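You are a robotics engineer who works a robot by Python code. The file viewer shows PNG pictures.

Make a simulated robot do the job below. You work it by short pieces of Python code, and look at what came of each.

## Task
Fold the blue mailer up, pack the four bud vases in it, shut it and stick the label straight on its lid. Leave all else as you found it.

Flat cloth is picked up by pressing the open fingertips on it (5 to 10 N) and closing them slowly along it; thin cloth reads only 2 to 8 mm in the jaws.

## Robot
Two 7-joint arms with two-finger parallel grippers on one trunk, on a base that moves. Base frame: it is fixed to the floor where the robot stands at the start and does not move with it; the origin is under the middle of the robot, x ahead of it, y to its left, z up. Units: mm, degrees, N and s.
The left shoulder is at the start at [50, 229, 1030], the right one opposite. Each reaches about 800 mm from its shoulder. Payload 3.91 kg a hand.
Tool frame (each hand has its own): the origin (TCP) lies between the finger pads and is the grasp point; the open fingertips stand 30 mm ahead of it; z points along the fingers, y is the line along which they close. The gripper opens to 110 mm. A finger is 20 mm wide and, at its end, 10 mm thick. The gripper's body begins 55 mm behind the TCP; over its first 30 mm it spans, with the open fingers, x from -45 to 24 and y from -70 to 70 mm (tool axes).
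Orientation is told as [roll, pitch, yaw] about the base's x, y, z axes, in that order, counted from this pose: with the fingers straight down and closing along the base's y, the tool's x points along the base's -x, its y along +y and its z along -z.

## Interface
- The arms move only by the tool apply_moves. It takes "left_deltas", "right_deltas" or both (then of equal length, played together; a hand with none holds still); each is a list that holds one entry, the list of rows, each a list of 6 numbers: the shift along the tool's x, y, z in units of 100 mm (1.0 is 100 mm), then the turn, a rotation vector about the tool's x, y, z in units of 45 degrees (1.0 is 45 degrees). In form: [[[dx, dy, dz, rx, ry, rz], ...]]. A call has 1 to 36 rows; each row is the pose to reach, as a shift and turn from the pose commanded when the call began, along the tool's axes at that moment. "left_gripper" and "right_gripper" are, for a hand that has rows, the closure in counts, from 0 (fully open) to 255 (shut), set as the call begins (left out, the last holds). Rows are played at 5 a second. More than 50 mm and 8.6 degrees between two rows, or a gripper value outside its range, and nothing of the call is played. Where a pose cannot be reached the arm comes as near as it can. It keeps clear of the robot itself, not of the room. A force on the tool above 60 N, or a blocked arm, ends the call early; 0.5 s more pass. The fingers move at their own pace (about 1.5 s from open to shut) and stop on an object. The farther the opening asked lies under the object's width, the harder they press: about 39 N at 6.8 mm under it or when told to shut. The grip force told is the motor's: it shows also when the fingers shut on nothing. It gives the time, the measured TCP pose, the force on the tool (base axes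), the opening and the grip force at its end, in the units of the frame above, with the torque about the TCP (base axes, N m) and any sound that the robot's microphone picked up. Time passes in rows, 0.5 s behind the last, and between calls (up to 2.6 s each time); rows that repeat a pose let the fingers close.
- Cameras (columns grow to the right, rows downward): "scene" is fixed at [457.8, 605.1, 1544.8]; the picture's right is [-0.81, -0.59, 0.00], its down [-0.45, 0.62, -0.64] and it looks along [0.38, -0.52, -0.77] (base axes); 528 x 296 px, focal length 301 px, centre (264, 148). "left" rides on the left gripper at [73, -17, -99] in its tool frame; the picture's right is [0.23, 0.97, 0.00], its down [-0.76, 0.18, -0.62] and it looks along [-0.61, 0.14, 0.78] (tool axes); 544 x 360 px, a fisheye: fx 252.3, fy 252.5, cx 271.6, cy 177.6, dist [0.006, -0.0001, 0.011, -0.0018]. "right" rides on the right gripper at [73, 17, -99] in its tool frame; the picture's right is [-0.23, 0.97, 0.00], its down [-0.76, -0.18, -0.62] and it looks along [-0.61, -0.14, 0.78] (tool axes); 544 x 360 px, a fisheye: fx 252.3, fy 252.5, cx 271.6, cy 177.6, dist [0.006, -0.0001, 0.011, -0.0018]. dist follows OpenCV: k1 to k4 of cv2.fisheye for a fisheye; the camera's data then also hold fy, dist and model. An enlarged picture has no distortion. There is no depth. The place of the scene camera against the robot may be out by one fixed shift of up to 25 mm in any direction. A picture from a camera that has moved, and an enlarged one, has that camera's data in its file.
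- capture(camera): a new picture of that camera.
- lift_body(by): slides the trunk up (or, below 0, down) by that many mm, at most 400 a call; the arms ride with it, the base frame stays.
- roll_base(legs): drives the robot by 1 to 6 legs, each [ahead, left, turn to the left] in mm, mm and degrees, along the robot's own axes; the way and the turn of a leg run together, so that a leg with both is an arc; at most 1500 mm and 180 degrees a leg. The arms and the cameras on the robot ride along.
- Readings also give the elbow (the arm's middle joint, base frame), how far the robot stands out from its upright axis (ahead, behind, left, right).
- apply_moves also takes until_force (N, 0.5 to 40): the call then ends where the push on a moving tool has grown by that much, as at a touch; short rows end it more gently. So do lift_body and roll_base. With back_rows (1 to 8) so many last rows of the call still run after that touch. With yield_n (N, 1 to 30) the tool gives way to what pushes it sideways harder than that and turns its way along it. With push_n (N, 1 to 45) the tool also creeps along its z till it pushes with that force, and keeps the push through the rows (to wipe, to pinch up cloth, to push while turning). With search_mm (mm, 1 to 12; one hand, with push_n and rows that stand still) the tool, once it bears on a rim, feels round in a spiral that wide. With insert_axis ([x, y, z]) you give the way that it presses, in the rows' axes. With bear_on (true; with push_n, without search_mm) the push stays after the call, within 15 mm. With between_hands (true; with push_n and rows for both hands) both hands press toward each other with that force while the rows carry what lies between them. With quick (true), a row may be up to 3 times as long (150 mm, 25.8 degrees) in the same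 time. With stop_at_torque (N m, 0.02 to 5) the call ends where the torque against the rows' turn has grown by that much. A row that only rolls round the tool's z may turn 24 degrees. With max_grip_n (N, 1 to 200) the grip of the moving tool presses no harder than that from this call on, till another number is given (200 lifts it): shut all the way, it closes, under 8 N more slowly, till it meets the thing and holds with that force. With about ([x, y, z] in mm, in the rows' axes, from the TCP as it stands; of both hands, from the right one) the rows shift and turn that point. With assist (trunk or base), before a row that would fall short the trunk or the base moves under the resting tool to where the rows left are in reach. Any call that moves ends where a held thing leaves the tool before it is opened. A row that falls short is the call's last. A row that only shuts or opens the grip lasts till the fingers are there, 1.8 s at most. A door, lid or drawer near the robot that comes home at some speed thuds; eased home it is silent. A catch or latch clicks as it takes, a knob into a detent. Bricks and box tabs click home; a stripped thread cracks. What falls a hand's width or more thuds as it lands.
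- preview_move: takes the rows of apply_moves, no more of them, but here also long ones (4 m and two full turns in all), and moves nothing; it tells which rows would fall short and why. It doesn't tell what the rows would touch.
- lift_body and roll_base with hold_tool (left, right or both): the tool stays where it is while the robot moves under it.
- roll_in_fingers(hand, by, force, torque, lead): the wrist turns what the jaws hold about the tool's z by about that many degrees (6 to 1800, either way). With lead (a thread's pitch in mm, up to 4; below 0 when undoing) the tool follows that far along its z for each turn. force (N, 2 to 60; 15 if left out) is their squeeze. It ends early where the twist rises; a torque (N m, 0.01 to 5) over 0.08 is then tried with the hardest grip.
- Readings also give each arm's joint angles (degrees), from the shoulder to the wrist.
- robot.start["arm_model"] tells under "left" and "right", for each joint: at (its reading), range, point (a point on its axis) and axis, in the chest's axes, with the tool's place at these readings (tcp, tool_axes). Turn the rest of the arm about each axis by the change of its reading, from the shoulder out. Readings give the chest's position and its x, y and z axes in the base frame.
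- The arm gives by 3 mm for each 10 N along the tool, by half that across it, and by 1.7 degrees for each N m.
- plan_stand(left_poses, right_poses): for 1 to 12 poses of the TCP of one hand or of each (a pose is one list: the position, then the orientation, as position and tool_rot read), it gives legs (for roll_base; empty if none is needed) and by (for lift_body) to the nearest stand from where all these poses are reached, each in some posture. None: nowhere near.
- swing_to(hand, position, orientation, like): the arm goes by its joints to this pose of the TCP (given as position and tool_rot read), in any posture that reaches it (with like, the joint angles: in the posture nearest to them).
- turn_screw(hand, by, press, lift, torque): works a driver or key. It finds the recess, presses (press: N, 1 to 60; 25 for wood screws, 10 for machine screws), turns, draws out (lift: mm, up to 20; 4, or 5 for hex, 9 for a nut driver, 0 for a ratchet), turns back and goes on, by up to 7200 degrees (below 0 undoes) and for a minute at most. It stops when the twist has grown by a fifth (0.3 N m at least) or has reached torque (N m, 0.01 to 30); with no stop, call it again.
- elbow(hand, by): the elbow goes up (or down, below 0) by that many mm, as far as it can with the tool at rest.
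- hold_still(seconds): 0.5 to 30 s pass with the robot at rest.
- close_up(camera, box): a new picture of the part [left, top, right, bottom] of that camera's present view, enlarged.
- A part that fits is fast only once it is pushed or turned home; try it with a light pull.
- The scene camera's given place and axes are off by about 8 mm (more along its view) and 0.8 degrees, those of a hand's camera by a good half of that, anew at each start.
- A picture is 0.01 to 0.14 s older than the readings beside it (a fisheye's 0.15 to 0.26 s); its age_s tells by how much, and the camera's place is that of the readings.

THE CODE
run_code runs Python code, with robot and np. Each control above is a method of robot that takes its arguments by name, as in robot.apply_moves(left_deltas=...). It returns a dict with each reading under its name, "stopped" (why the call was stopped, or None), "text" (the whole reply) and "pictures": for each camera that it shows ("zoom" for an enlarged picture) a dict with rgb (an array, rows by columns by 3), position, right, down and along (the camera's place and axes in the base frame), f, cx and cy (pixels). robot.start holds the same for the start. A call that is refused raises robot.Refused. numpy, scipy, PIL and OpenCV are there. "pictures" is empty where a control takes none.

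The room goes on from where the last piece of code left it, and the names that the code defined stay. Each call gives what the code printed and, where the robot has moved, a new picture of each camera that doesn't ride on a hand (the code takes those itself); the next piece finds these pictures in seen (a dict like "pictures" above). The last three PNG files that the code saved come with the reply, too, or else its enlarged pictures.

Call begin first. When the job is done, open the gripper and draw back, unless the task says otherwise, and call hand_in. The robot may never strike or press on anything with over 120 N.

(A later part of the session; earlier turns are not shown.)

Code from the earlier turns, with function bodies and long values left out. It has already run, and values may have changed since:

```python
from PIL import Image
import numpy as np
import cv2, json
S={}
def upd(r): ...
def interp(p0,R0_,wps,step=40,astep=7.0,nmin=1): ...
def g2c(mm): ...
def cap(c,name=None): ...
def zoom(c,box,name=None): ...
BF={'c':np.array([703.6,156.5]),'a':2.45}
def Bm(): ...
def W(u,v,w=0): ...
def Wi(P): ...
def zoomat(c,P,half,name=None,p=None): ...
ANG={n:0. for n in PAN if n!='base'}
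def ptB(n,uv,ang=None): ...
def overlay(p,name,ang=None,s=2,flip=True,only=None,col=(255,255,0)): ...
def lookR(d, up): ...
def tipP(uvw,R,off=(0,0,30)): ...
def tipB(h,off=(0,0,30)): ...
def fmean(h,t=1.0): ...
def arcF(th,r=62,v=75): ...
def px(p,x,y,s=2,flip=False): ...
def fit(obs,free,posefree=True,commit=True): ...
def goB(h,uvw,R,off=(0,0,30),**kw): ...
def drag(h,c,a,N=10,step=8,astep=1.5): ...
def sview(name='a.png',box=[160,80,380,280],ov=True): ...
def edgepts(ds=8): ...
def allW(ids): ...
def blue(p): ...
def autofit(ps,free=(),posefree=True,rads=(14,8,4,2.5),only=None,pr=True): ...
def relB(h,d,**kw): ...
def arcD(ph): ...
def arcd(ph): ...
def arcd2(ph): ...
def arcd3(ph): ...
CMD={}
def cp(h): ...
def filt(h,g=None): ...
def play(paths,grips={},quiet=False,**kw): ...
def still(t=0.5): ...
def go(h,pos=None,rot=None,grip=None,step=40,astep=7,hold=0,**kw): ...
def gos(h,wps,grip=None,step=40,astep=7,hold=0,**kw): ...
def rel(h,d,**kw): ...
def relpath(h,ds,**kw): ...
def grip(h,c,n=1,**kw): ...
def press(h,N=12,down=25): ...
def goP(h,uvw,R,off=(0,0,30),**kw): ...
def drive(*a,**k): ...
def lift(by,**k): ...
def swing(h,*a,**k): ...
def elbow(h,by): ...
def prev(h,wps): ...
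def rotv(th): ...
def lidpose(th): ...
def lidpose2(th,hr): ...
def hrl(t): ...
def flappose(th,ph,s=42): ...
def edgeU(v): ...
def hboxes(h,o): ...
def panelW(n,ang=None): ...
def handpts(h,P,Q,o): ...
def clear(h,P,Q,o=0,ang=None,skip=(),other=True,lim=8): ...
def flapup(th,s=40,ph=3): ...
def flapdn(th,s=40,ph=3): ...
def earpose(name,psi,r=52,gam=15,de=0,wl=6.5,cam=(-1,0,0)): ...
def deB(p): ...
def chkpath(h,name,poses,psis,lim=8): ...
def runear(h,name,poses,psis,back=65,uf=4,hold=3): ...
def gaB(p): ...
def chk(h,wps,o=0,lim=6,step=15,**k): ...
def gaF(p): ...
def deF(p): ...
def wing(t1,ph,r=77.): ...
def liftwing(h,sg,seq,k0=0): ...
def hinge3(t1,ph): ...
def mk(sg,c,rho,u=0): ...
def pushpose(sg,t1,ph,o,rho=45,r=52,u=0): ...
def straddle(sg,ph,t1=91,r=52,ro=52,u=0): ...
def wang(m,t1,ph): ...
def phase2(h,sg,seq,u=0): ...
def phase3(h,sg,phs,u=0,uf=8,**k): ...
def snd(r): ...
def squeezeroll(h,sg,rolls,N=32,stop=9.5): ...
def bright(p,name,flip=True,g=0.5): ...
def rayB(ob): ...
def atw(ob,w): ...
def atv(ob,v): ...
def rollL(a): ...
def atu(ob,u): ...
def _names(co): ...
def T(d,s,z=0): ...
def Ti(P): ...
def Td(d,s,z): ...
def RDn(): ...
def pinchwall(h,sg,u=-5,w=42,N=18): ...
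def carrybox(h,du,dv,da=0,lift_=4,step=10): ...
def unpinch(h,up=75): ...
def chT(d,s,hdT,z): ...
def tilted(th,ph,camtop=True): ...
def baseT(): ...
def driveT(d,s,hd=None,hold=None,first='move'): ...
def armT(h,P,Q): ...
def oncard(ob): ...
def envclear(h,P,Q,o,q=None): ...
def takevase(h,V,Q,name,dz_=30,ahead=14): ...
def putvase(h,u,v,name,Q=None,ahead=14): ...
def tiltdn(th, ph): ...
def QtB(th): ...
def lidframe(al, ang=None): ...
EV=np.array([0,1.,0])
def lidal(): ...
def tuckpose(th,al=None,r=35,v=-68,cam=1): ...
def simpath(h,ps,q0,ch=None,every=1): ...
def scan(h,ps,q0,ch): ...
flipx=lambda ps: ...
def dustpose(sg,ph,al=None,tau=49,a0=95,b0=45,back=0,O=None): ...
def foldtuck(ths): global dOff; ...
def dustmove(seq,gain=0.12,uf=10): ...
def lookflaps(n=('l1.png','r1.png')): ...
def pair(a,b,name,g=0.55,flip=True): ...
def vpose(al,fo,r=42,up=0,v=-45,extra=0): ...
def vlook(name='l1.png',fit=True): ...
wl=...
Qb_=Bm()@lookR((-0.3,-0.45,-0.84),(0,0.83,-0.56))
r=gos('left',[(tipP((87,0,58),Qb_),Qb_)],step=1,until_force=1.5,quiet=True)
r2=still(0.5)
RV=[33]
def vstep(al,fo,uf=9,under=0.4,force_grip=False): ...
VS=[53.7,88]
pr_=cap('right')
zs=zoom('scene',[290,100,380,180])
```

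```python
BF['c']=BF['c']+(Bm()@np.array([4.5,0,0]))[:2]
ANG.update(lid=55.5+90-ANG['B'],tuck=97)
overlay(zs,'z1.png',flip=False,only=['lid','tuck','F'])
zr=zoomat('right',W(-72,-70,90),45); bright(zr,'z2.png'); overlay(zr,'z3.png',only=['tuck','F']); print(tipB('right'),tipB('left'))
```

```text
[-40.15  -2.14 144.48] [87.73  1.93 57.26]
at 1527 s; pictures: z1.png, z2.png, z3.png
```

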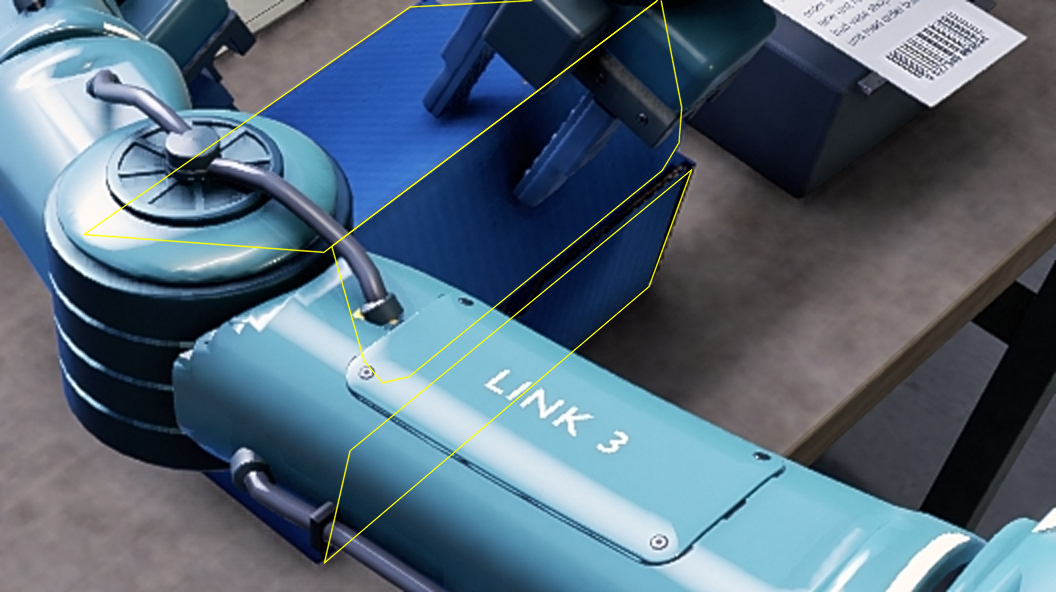

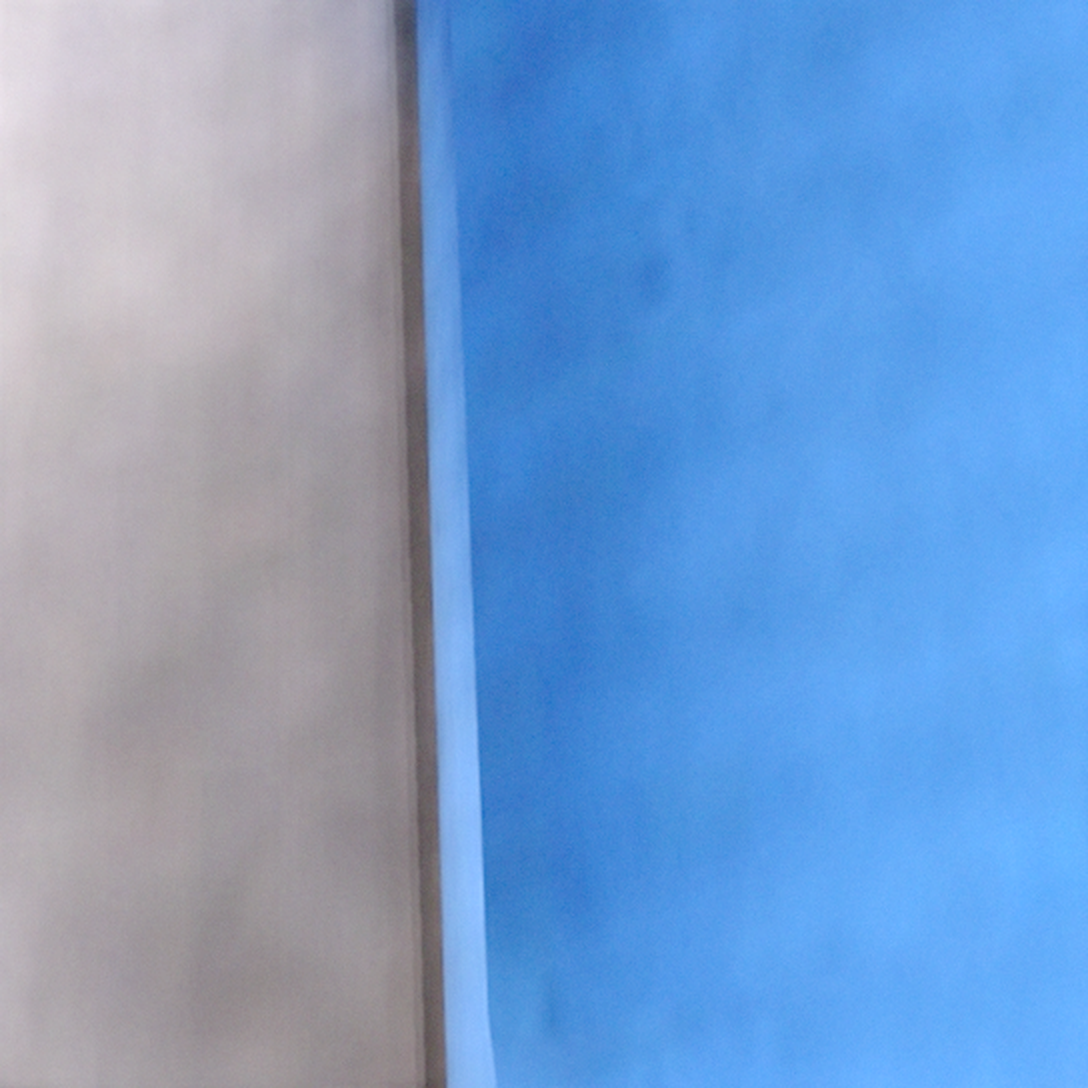

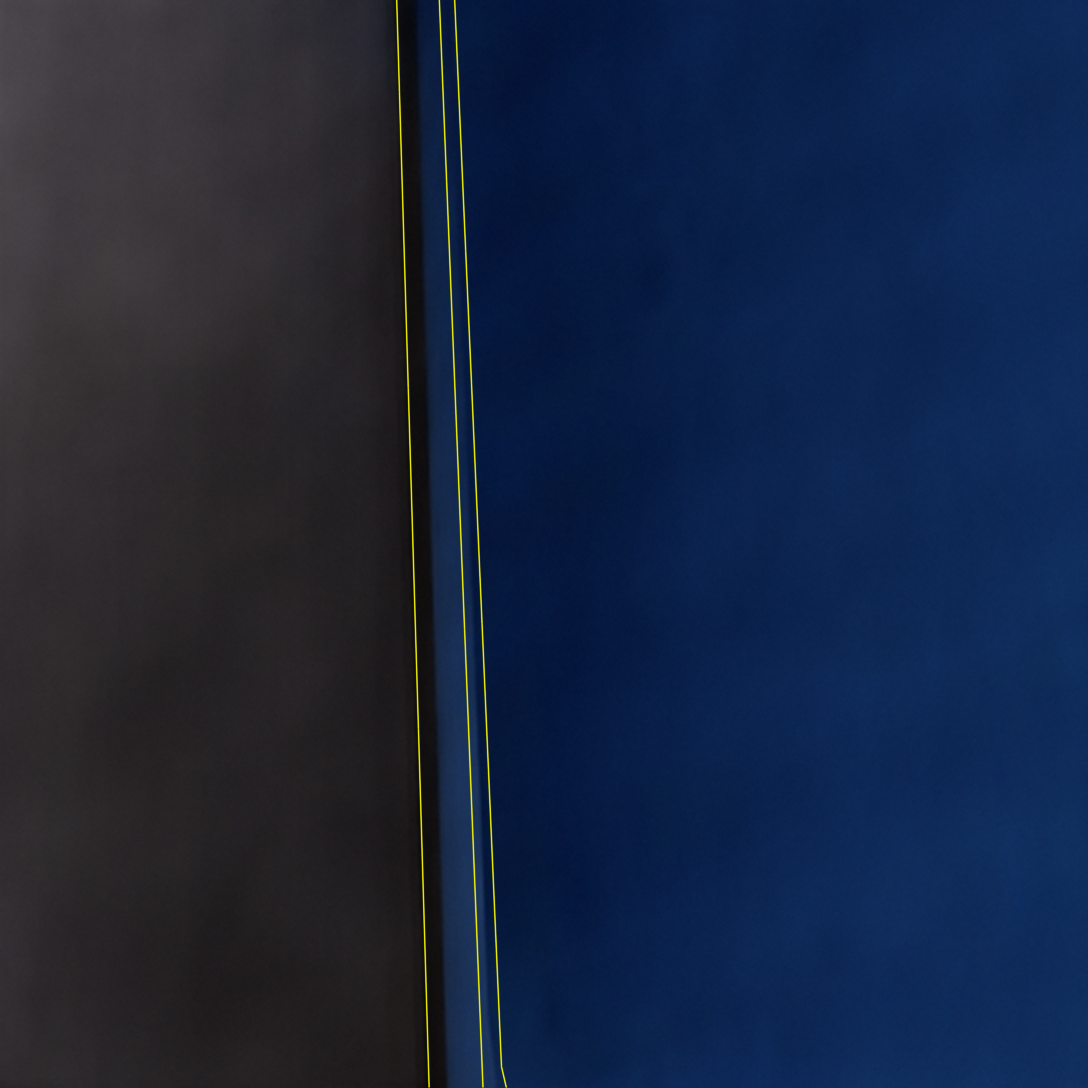

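```python
def vview():
    zr=zoomat('right',W(-72,-60,85),60); ang={**ANG,'lid':VS[0]+90-ANG['B'],'tuck':VS[1]}
    x=zr['rgb'].astype(float); x=(np.clip(x/np.percentile(x,99.5),0,1)**0.55*255).astype(np.uint8); z2=dict(zr); z2['rgb']=x
    a=overlay(z2,None,ang=ang,only=['tuck','F']); b=cv2.resize(x,None,fx=2,fy=2,interpolation=cv2.INTER_CUBIC)[::-1,::-1]
    Image.fromarray(np.hstack([b[:,250:850],a[:,250:850]])).save('z2.png')
    zs=zoom('scene',[290,100,380,180]); overlay(zs,'z1.png',ang=ang,flip=False,only=['lid','tuck','F'])
    print('model tip',ptB('tuck',(376,0),ang).round(1),'hand',tipB('right').round(1))
(P_,Q_),o=vpose(54.5,108,r=33,v=-3)
r=gos('right',[(P_,Q_)],step=1,astep=0.7,hold=1,until_force=8,quiet=True); r2=still(0.5); VS=[54.5,108]
print(r['stopped'],(Bm().T@np.array(r2['right_mean force'])).round(1),(Bm().T@np.array(r2['left_mean force'])).round(1),S['right_opening'])
vview()
```

```text
None [-4.2  0.7  3.2] [ 3.2  0.1 -0.4] 41.3
model tip [-64.9   0.   97.7] hand [-35.4  -1.7 141.3]
at 1529 s; pictures: scene, z2.png, z1.png
```

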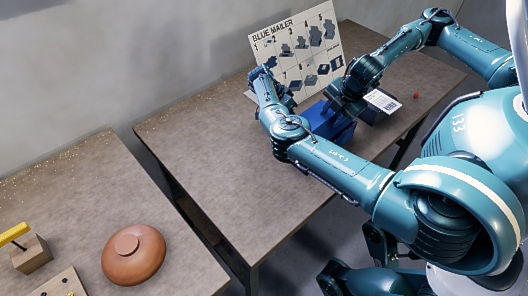

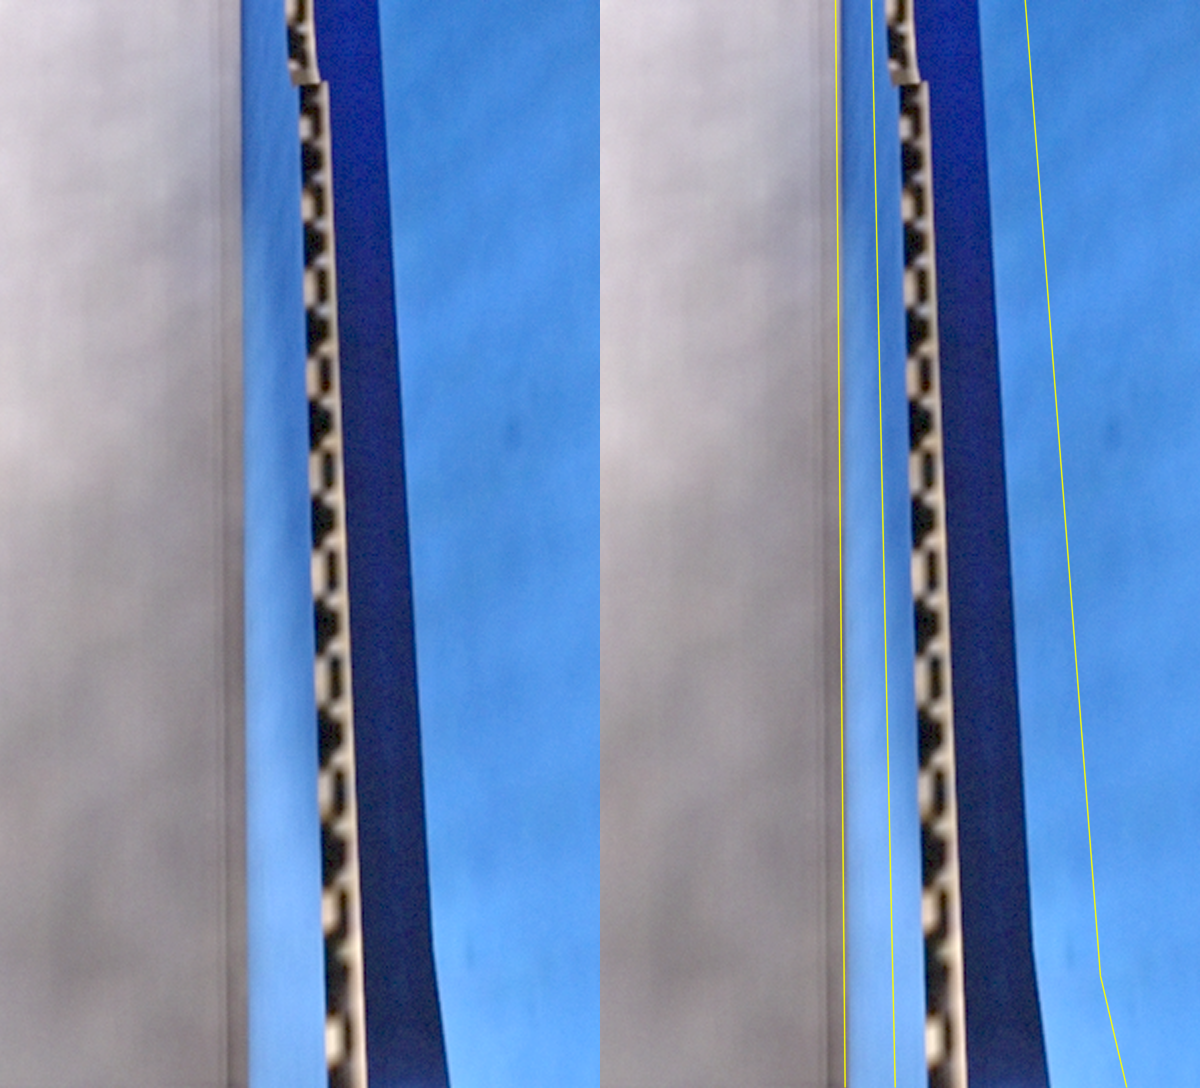

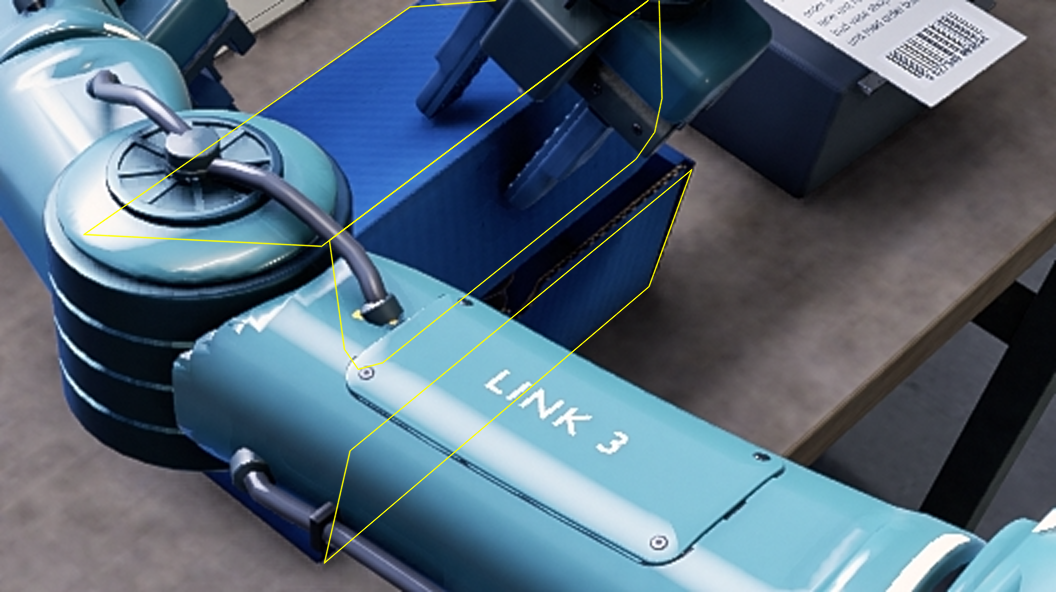

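```python
ok=vstep(57.5,108,uf=5) and vstep(60,108,uf=5); vview()
```

```text
57.5 108 F [-4.2  1.   3.3] L [ 3.1  0.2 -0.1] o 40.7 41.5 g 1.4  [] []
60 108 F [-3.1 -1.4  2.1] L [ 2.8  0.1 -0.4] o 40.7 41.4 g 0.8  [] []
model tip [-65.9   0.   83.9] hand [-40.1  -2.8 129.5]
at 1531 s; pictures: scene, z2.png, z1.png
```

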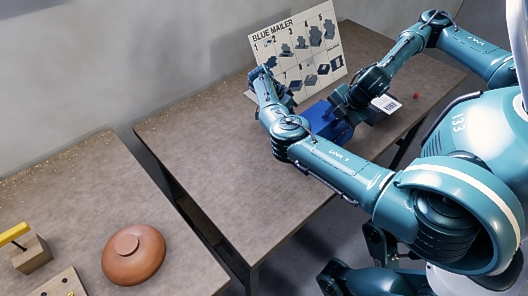

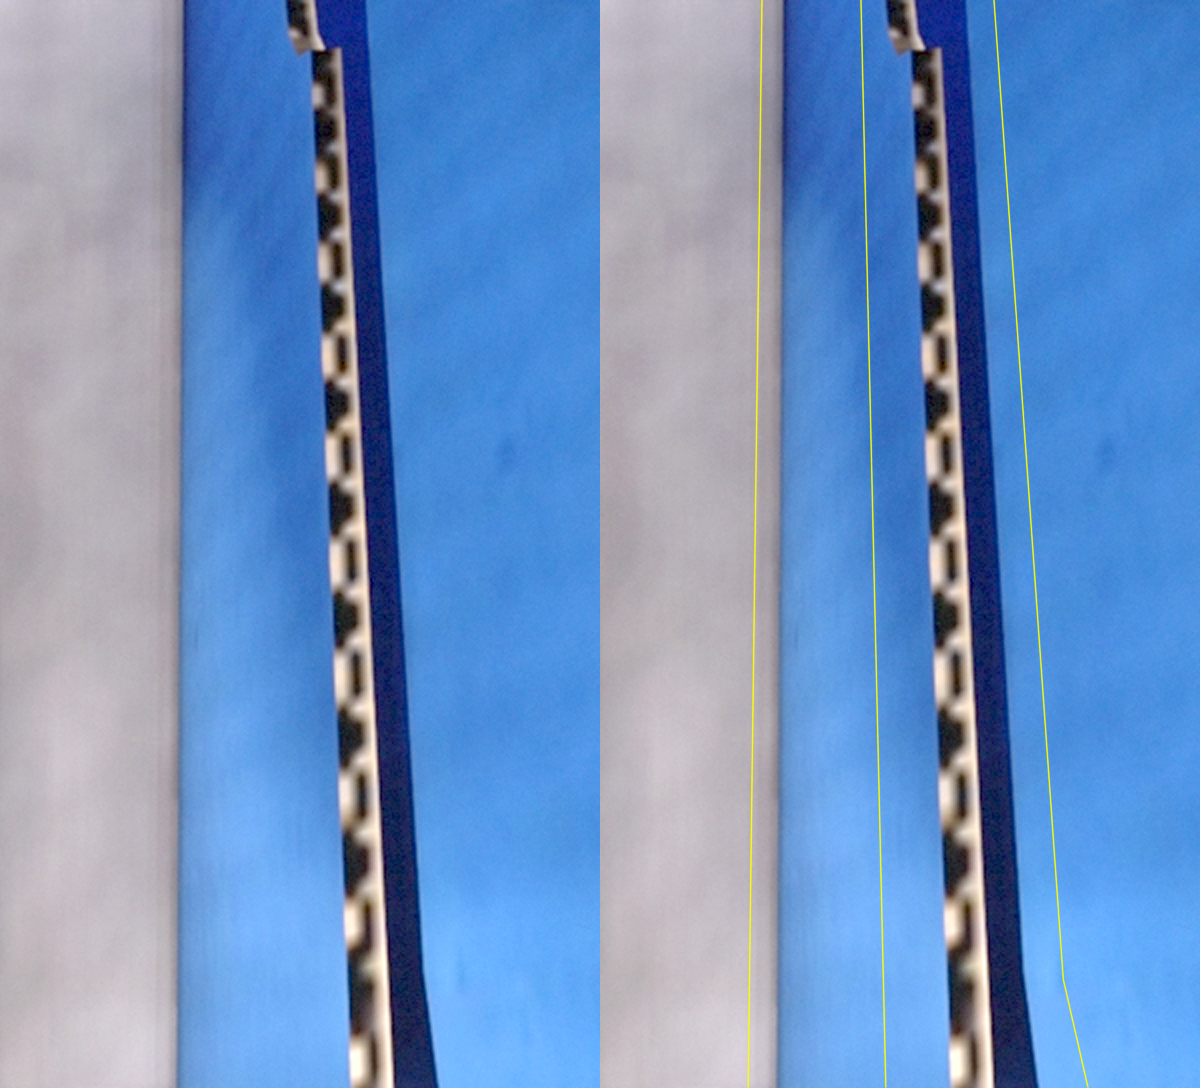

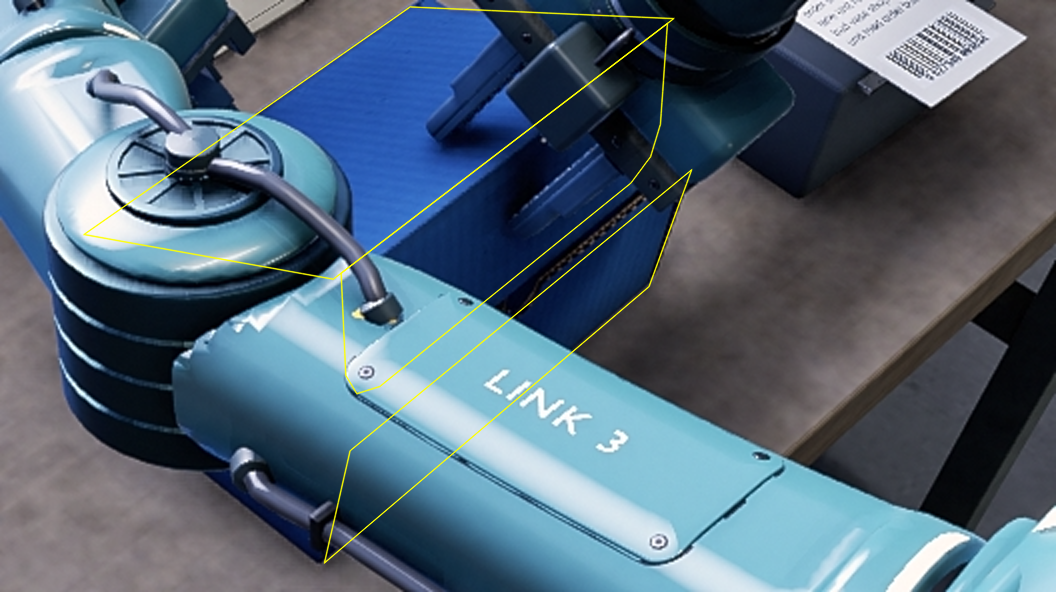

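```python
ok=vstep(62,108.5,uf=4) and vstep(65,108.5,uf=4) and vstep(69,108,uf=4); vview(); cap('right','r1.png');
```

```text
62 108.5 F [-3.9 -0.1  2.5] L [ 3.   0.1 -0.1] o 40.4 41.5 g 1.4  [] []
65 108.5 F [-3.7 -1.3  2.5] L [ 3.   0.4 -0.3] o 40.4 41.4 g 1.7  [] []
69 108 F [-2.5  1.1  2.1] L [ 3.1 -0.3  0.2] o 40.7 41.2 g 0.2  [] []
model tip [-64.9   0.   61.2] hand [-48.6  -2.  110.1]
at 1536 s; pictures: scene, z2.png, z1.png, r1.png
```

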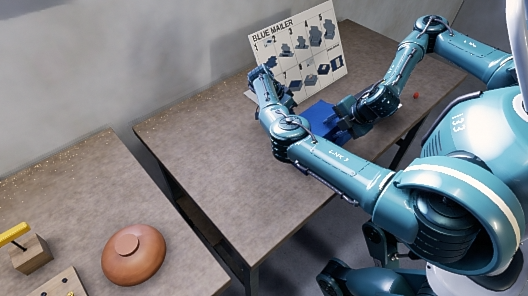

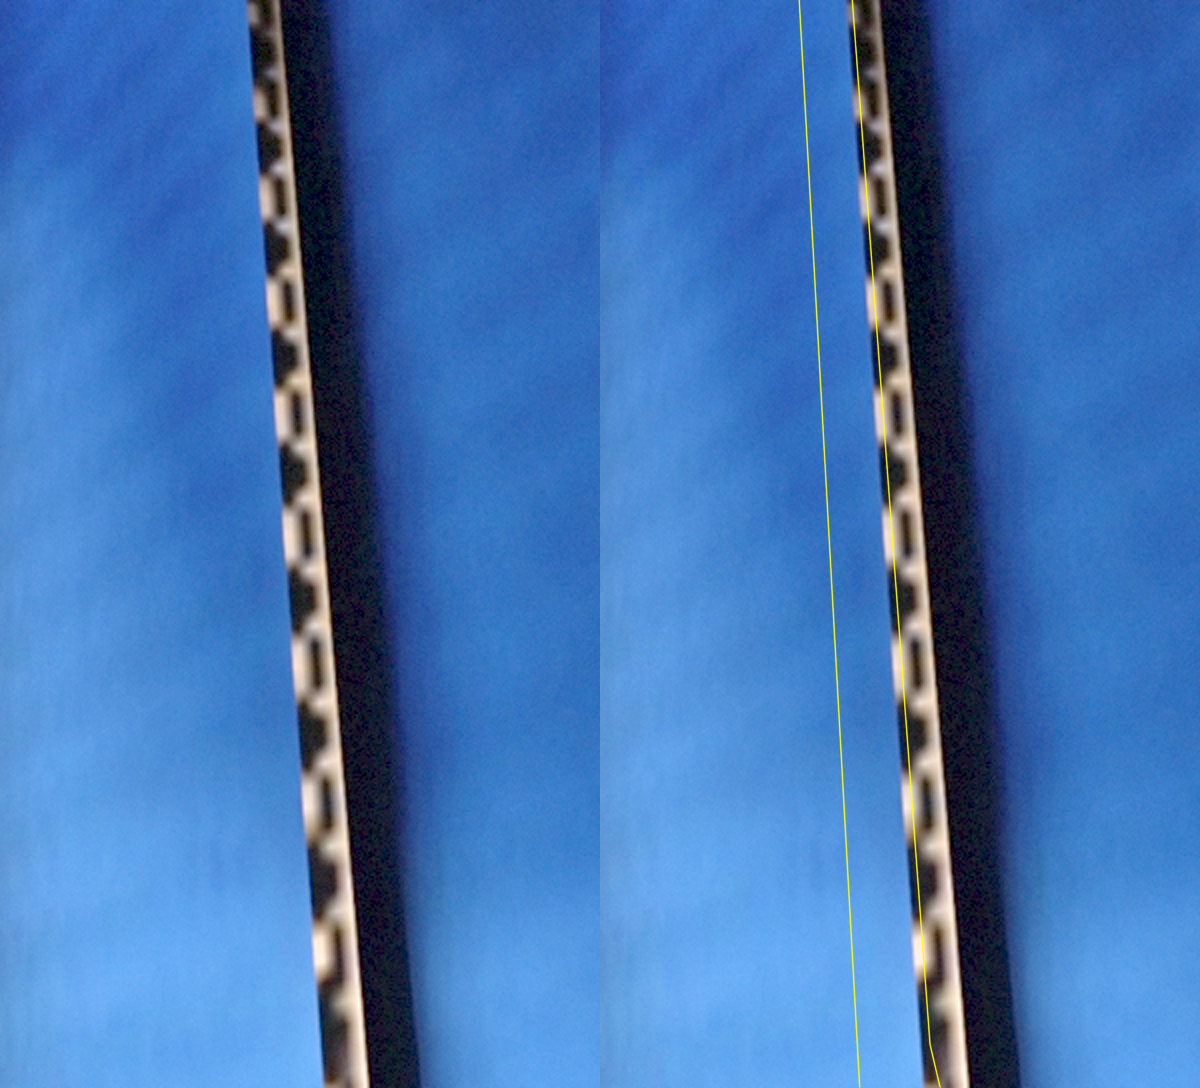

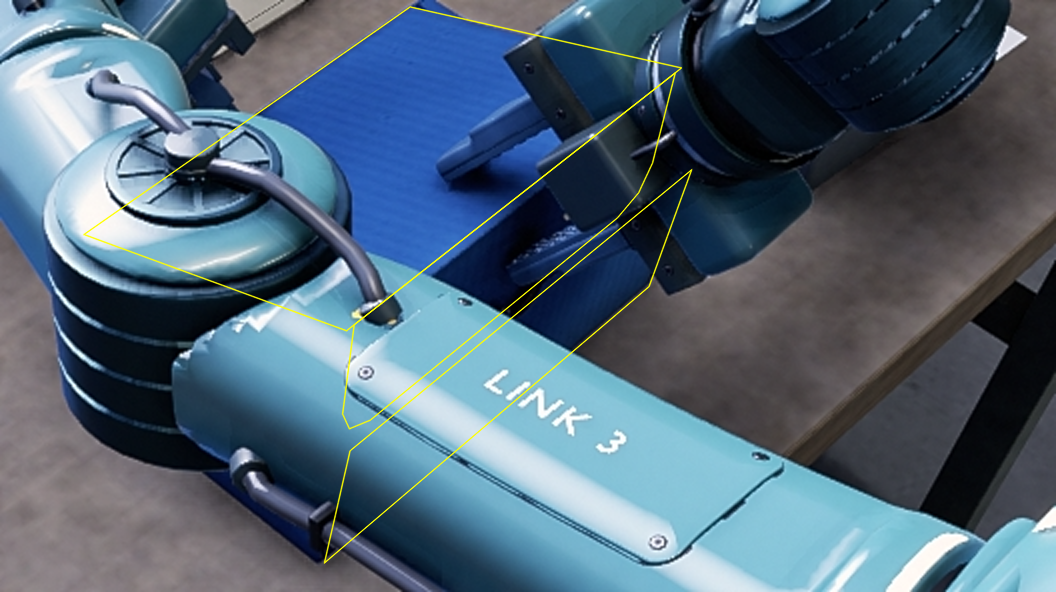

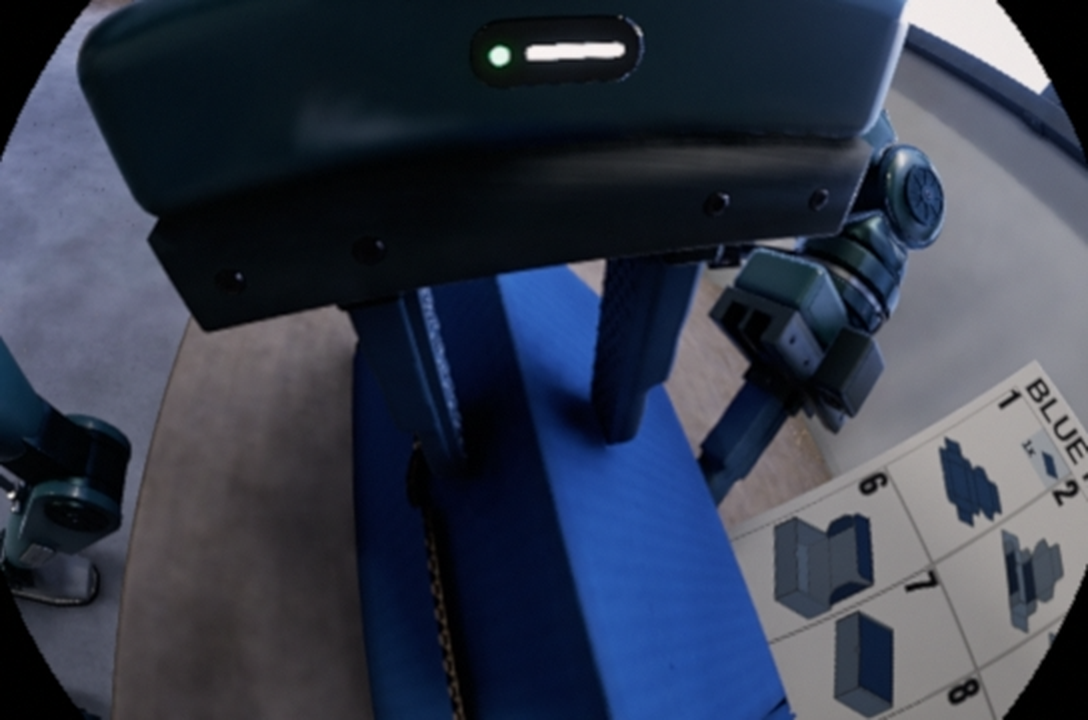

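```python
def lidpush(al,lean,o=62,a_=116.7,v=-3):
    O,a,b=lidframe(al); E=O+a*a_-b*1.15+EV*v
    z=np.array([np.sin(np.radians(lean)),0,-np.cos(np.radians(lean))]); y=np.array([np.cos(np.radians(lean)),0,np.sin(np.radians(lean))])
    Q=Bm()@lookR(z,-EV); return tipP(E-y*o/2,Q),Q
P_,Q_=lidpush(69,33)
r=play({'right':interp(*cp('right'),[(P_,Q_)],4)+[(P_,Q_)]*2},{'right':g2c(62)},quiet=True); r2=still(0.5); print(snd(r),S['right_opening'],(Bm().T@np.array(r2['right_mean force'])).round(1),(Bm().T@np.array(r2['left_mean force'])).round(1))
for al,le in ((73,27),(77,22),(81,17),(85,12)):
    r=gos('right',[lidpush(al,le)],step=2.5,astep=1.5,hold=1,until_force=8,quiet=True); r2=still(0.5)
    print(al,r['stopped'],snd(r),snd(r2),(Bm().T@np.array(r2['right_mean force'])).round(1),(Bm().T@np.array(r2['left_mean force'])).round(1))
    if r['stopped']: break
cap('right','r1.png'); cap('left','l1.png');
```

```text
[] 62.0 [ 0.  -0.1  0.1] [ 0.3 -0.  -0.2]
73 None [] [] [ 0.5 -0.6  2. ] [-0.4  0.1 -0. ]
77 None [] [] [ 0.  -0.2  2.1] [-0.3 -0.2  0. ]
81 None [] [] [0.2 0.2 2.4] [ 0.2  0.  -0.1]
85 None [] [] [-1.1 -0.7  2.8] [ 0.1  0.  -0.2]
at 1545 s; pictures: scene, r1.png, l1.png
```

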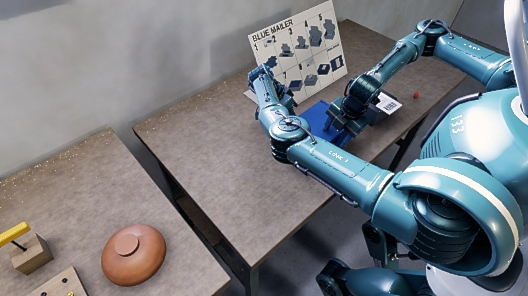

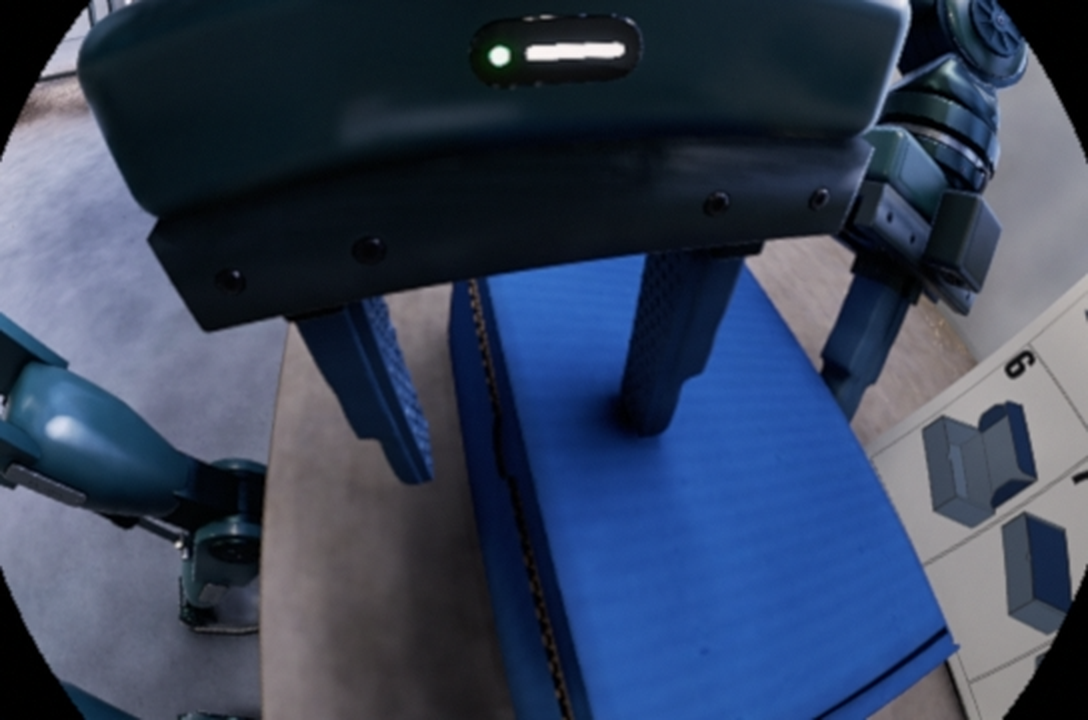

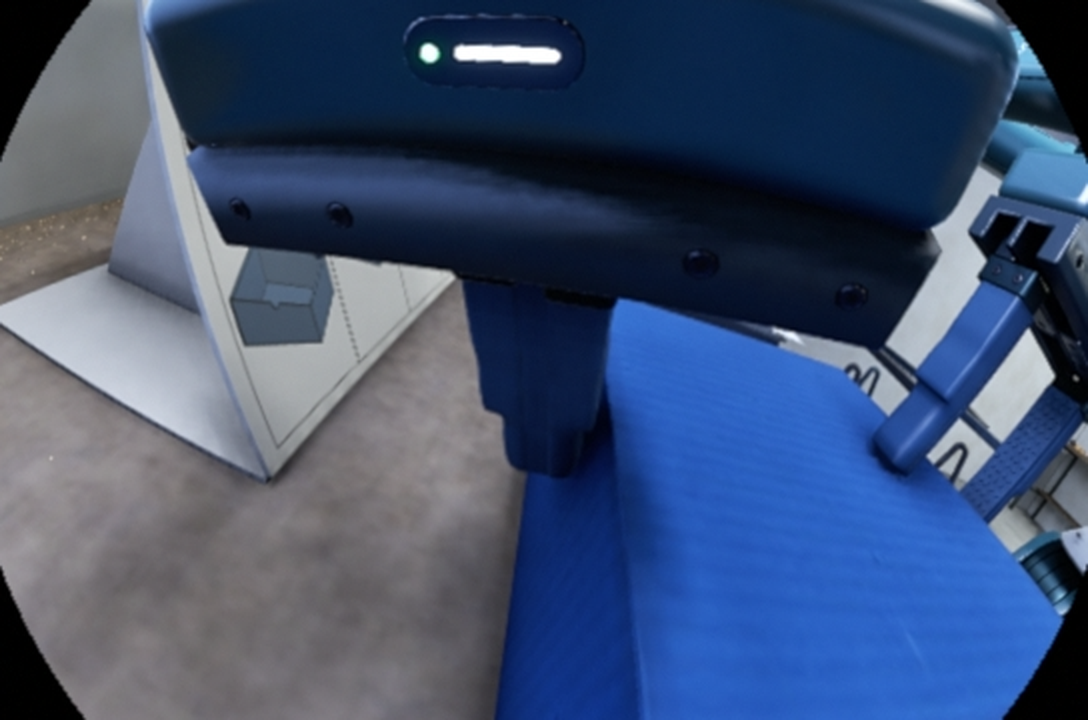

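```python
Qc=Bm()@lookR((0,-0.8,-0.6),(0,0.6,-0.8)); Pc=W(-20,215,120)
wl=[(tipP((102,10,66),Qb_),Qb_),(tipP((110,150,110),Qb_),Qb_),(W(20,235,150),Bm()@lookR((-0.1,-0.7,-0.7),(0,0.7,-0.7))),(Pc,Qc)]
if prev('left',wl): gos('left',wl,step=15,quiet=True); grip('left',0,6)
for al,le in ((88,8),(90,5),(91,5)):
    r=gos('right',[lidpush(al,le)],step=1.2,astep=1.5,hold=1,until_force=7,quiet=True); r2=still(0.8)
    print(al,r['stopped'],snd(r),snd(r2),(Bm().T@np.array(r2['right_mean force'])).round(1),tipB('right',(0,0,30)))
    if r['stopped']: break
cap('right','r1.png'); pl=cap('left','l1.png');
```

```text
left every row is in reach
88 None [] [] [-0.2 -0.2  2.1] [-66.77  -2.87  80.81]
90 None [] [] [ 0.1 -0.1  2.3] [-67.98  -2.27  78.64]
91 None [] [] [-1.3  0.8  1.6] [-68.06  -4.07  74.71]
at 1558 s; pictures: scene, r1.png, l1.png
```

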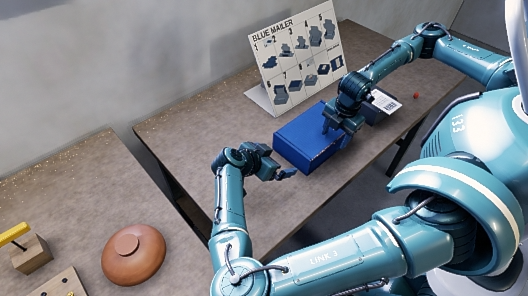

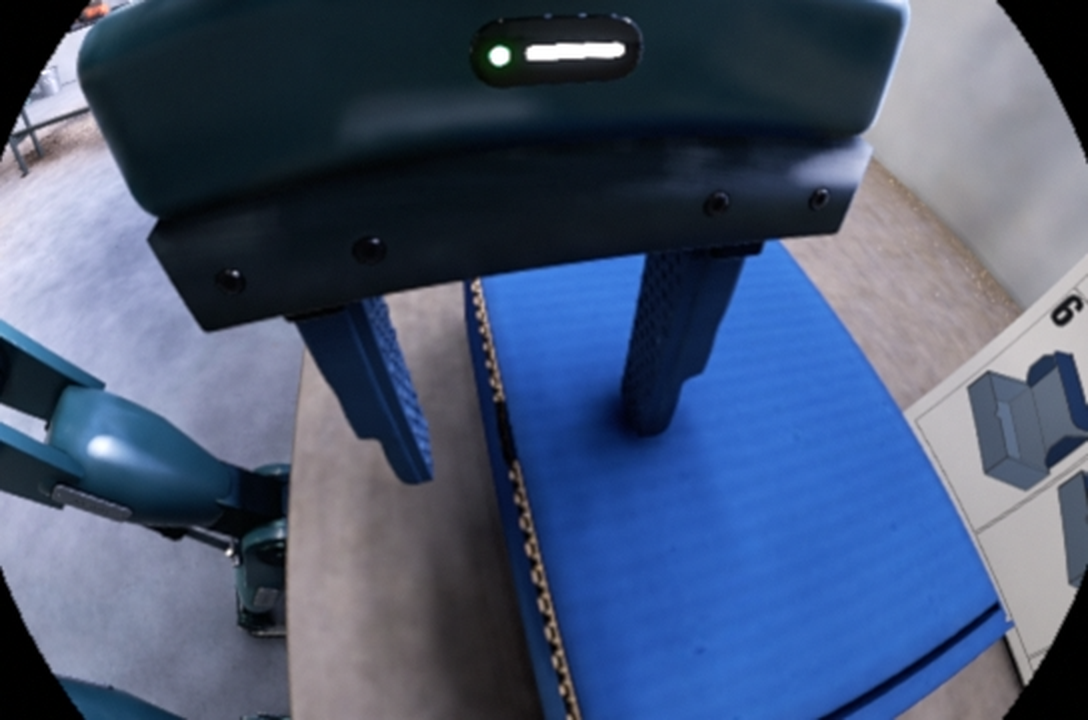

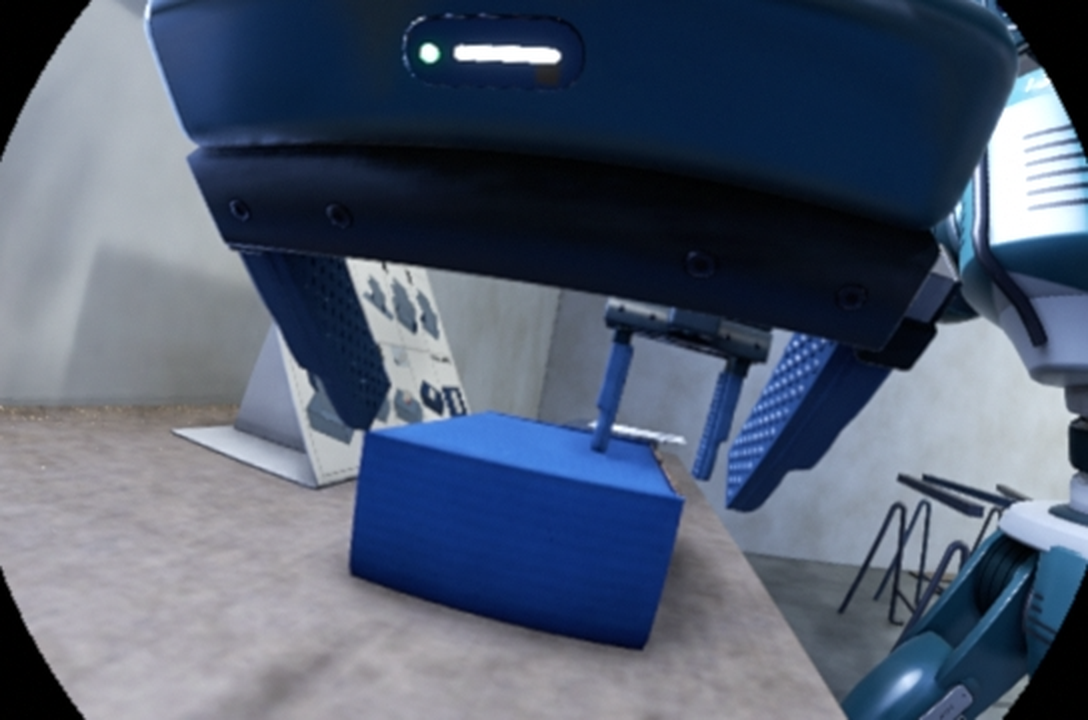

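```python
P,Q=cp('right'); r=gos('right',[(P-np.array([0,0,6]),Q)],step=0.7,until_force=4,quiet=True); r2=still(1); print(r['stopped'],snd(r),snd(r2),(Bm().T@np.array(r2['right_mean force'])).round(1),tipB('right'))
za=zoomat('left',W(-45,60,78),36)
P,Q=cp('right'); r=gos('right',[(P+np.array([0,0,8]),Q)],step=1,quiet=True); r=gos('right',[(P+np.array([0,0,70]),Q)],step=12,quiet=True); r2=still(5); print(snd(r),snd(r2))
zb=zoomat('left',W(-45,60,78),36); pair(za,zb,'z1.png'); cap('right','r1.png'); zs=zoom('scene',[255,80,385,190],'z2.png')
```

```text
stopped in row 6 (right hand): the force on the tool changed by as much as was asked; the commanded pose now lies on the row's line, as far along as the tool got [] [] [ 0.1 -0.1  0.4] [-69.08  -4.35  74.42]
[] []
at 1569 s; pictures: scene, z1.png, r1.png, z2.png
```

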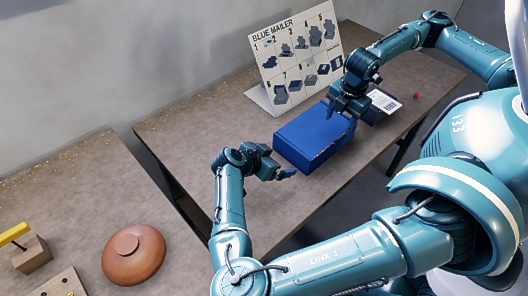

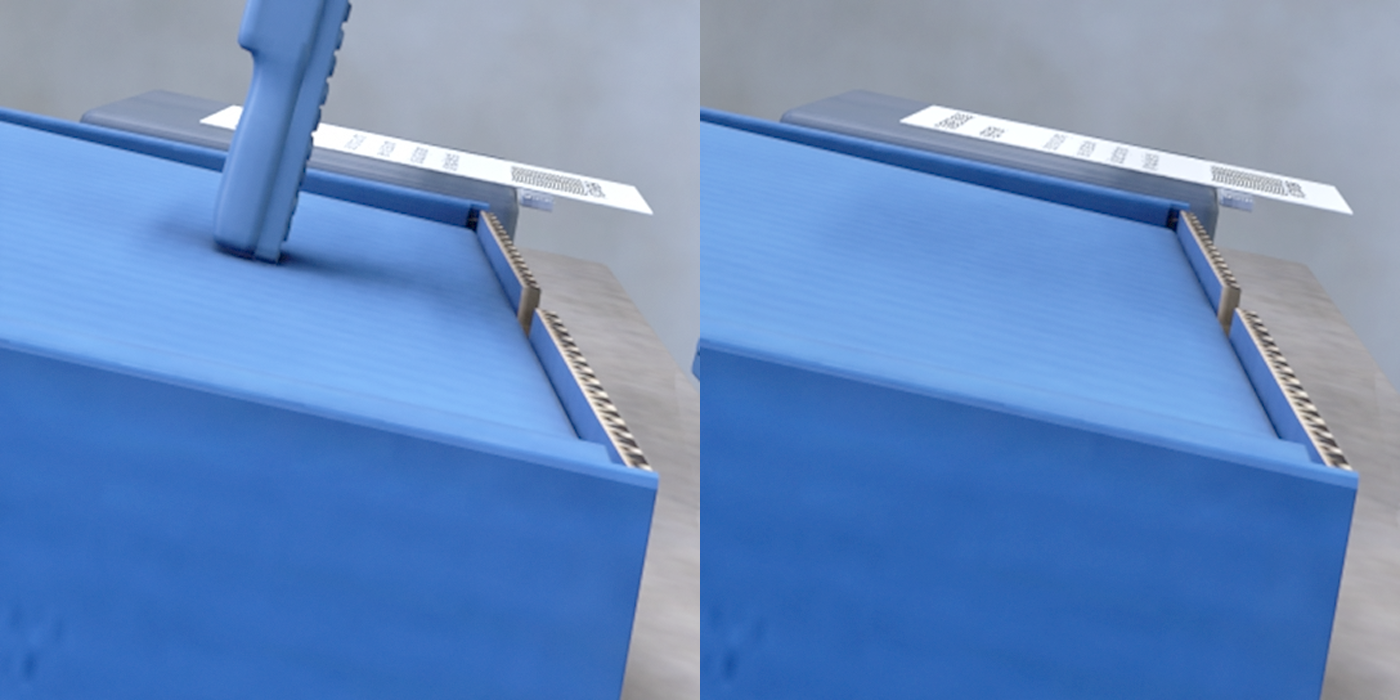

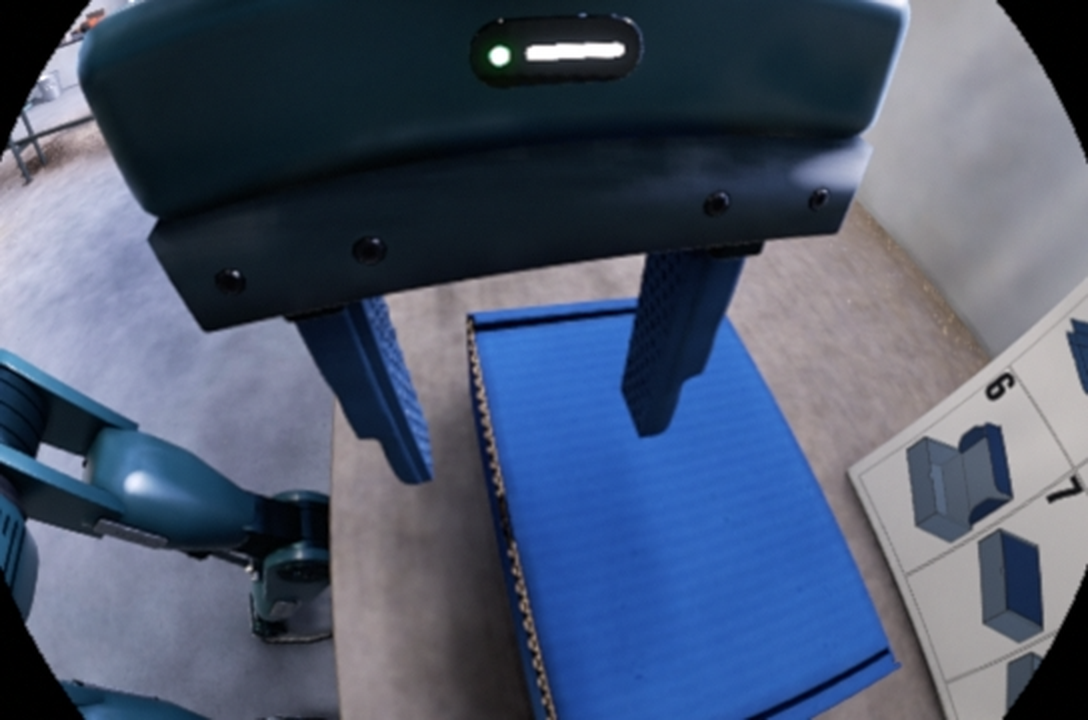

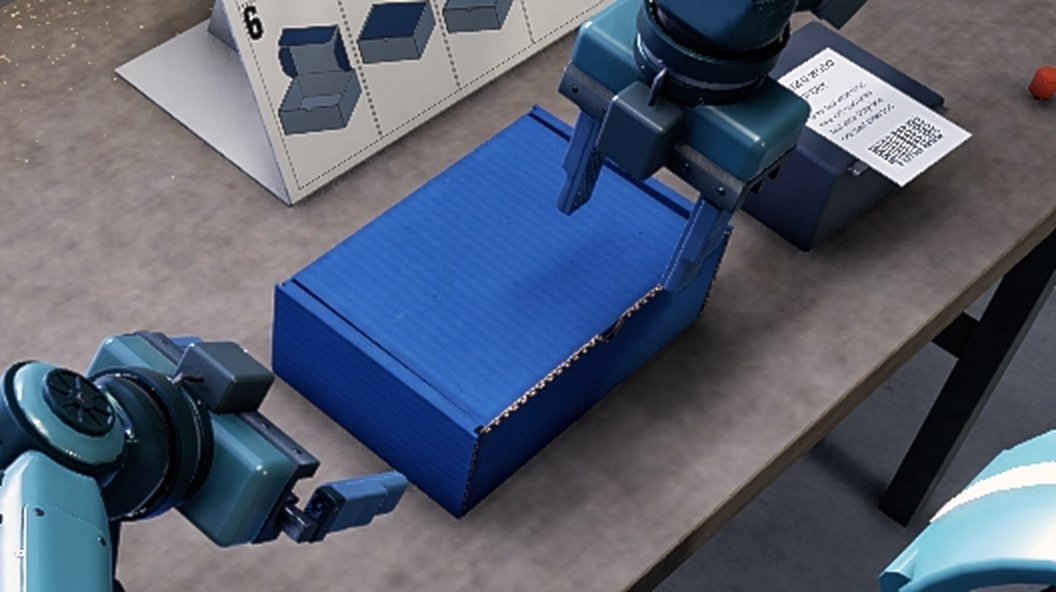

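```python
ANG.update(lid=92+90-ANG['B'],tuck=88,B=89.5); ANG['lid']=92.5
Qn=RDn(); ws=[(W(-60,-100,230),Bm()@lookR((0,0,-1),(-0.7,-0.7,0))),(W(-20,-190,230),Qn)]
if prev('right',ws): gos('right',ws,grip=0,step=25)
still(0.5); lb1=cap('right','r1.png'); 
zc1=zoomat('right',T(150,-265,859),60,'z1.png')
ws=[(T(250,-290,1010),tiltdn(12,0))]
print(envclear('right',*ws[0],110))
if prev('right',ws): gos('right',ws,step=25)
still(0.5); zc2=zoomat('right',T(405,-300,843),58,'z2.png')
```

```text
right every row is in reach
t=1572.7
  right: tipB=[ -20.4 -189.4  200.5] rot=[0.3, 0.0, -10.2] F=[0.6, -0.2, -1.0] open=109.7 g=0.2 q=[93, 49, -83, 106, 95, -98, 56]
  [stops so far] 2
{'ik': 0.0}
right every row is in reach
t=1575.4
  right: tipB=[  45.6 -312.3  196.6] rot=[0.2, -11.7, -13.7] F=[-0.3, -0.4, -0.2] open=109.7 g=0.0 q=[90, 61, -81, 98, 84, -90, 38]
  [stops so far] 2
at 1576 s; pictures: scene, r1.png, z1.png, z2.png
```

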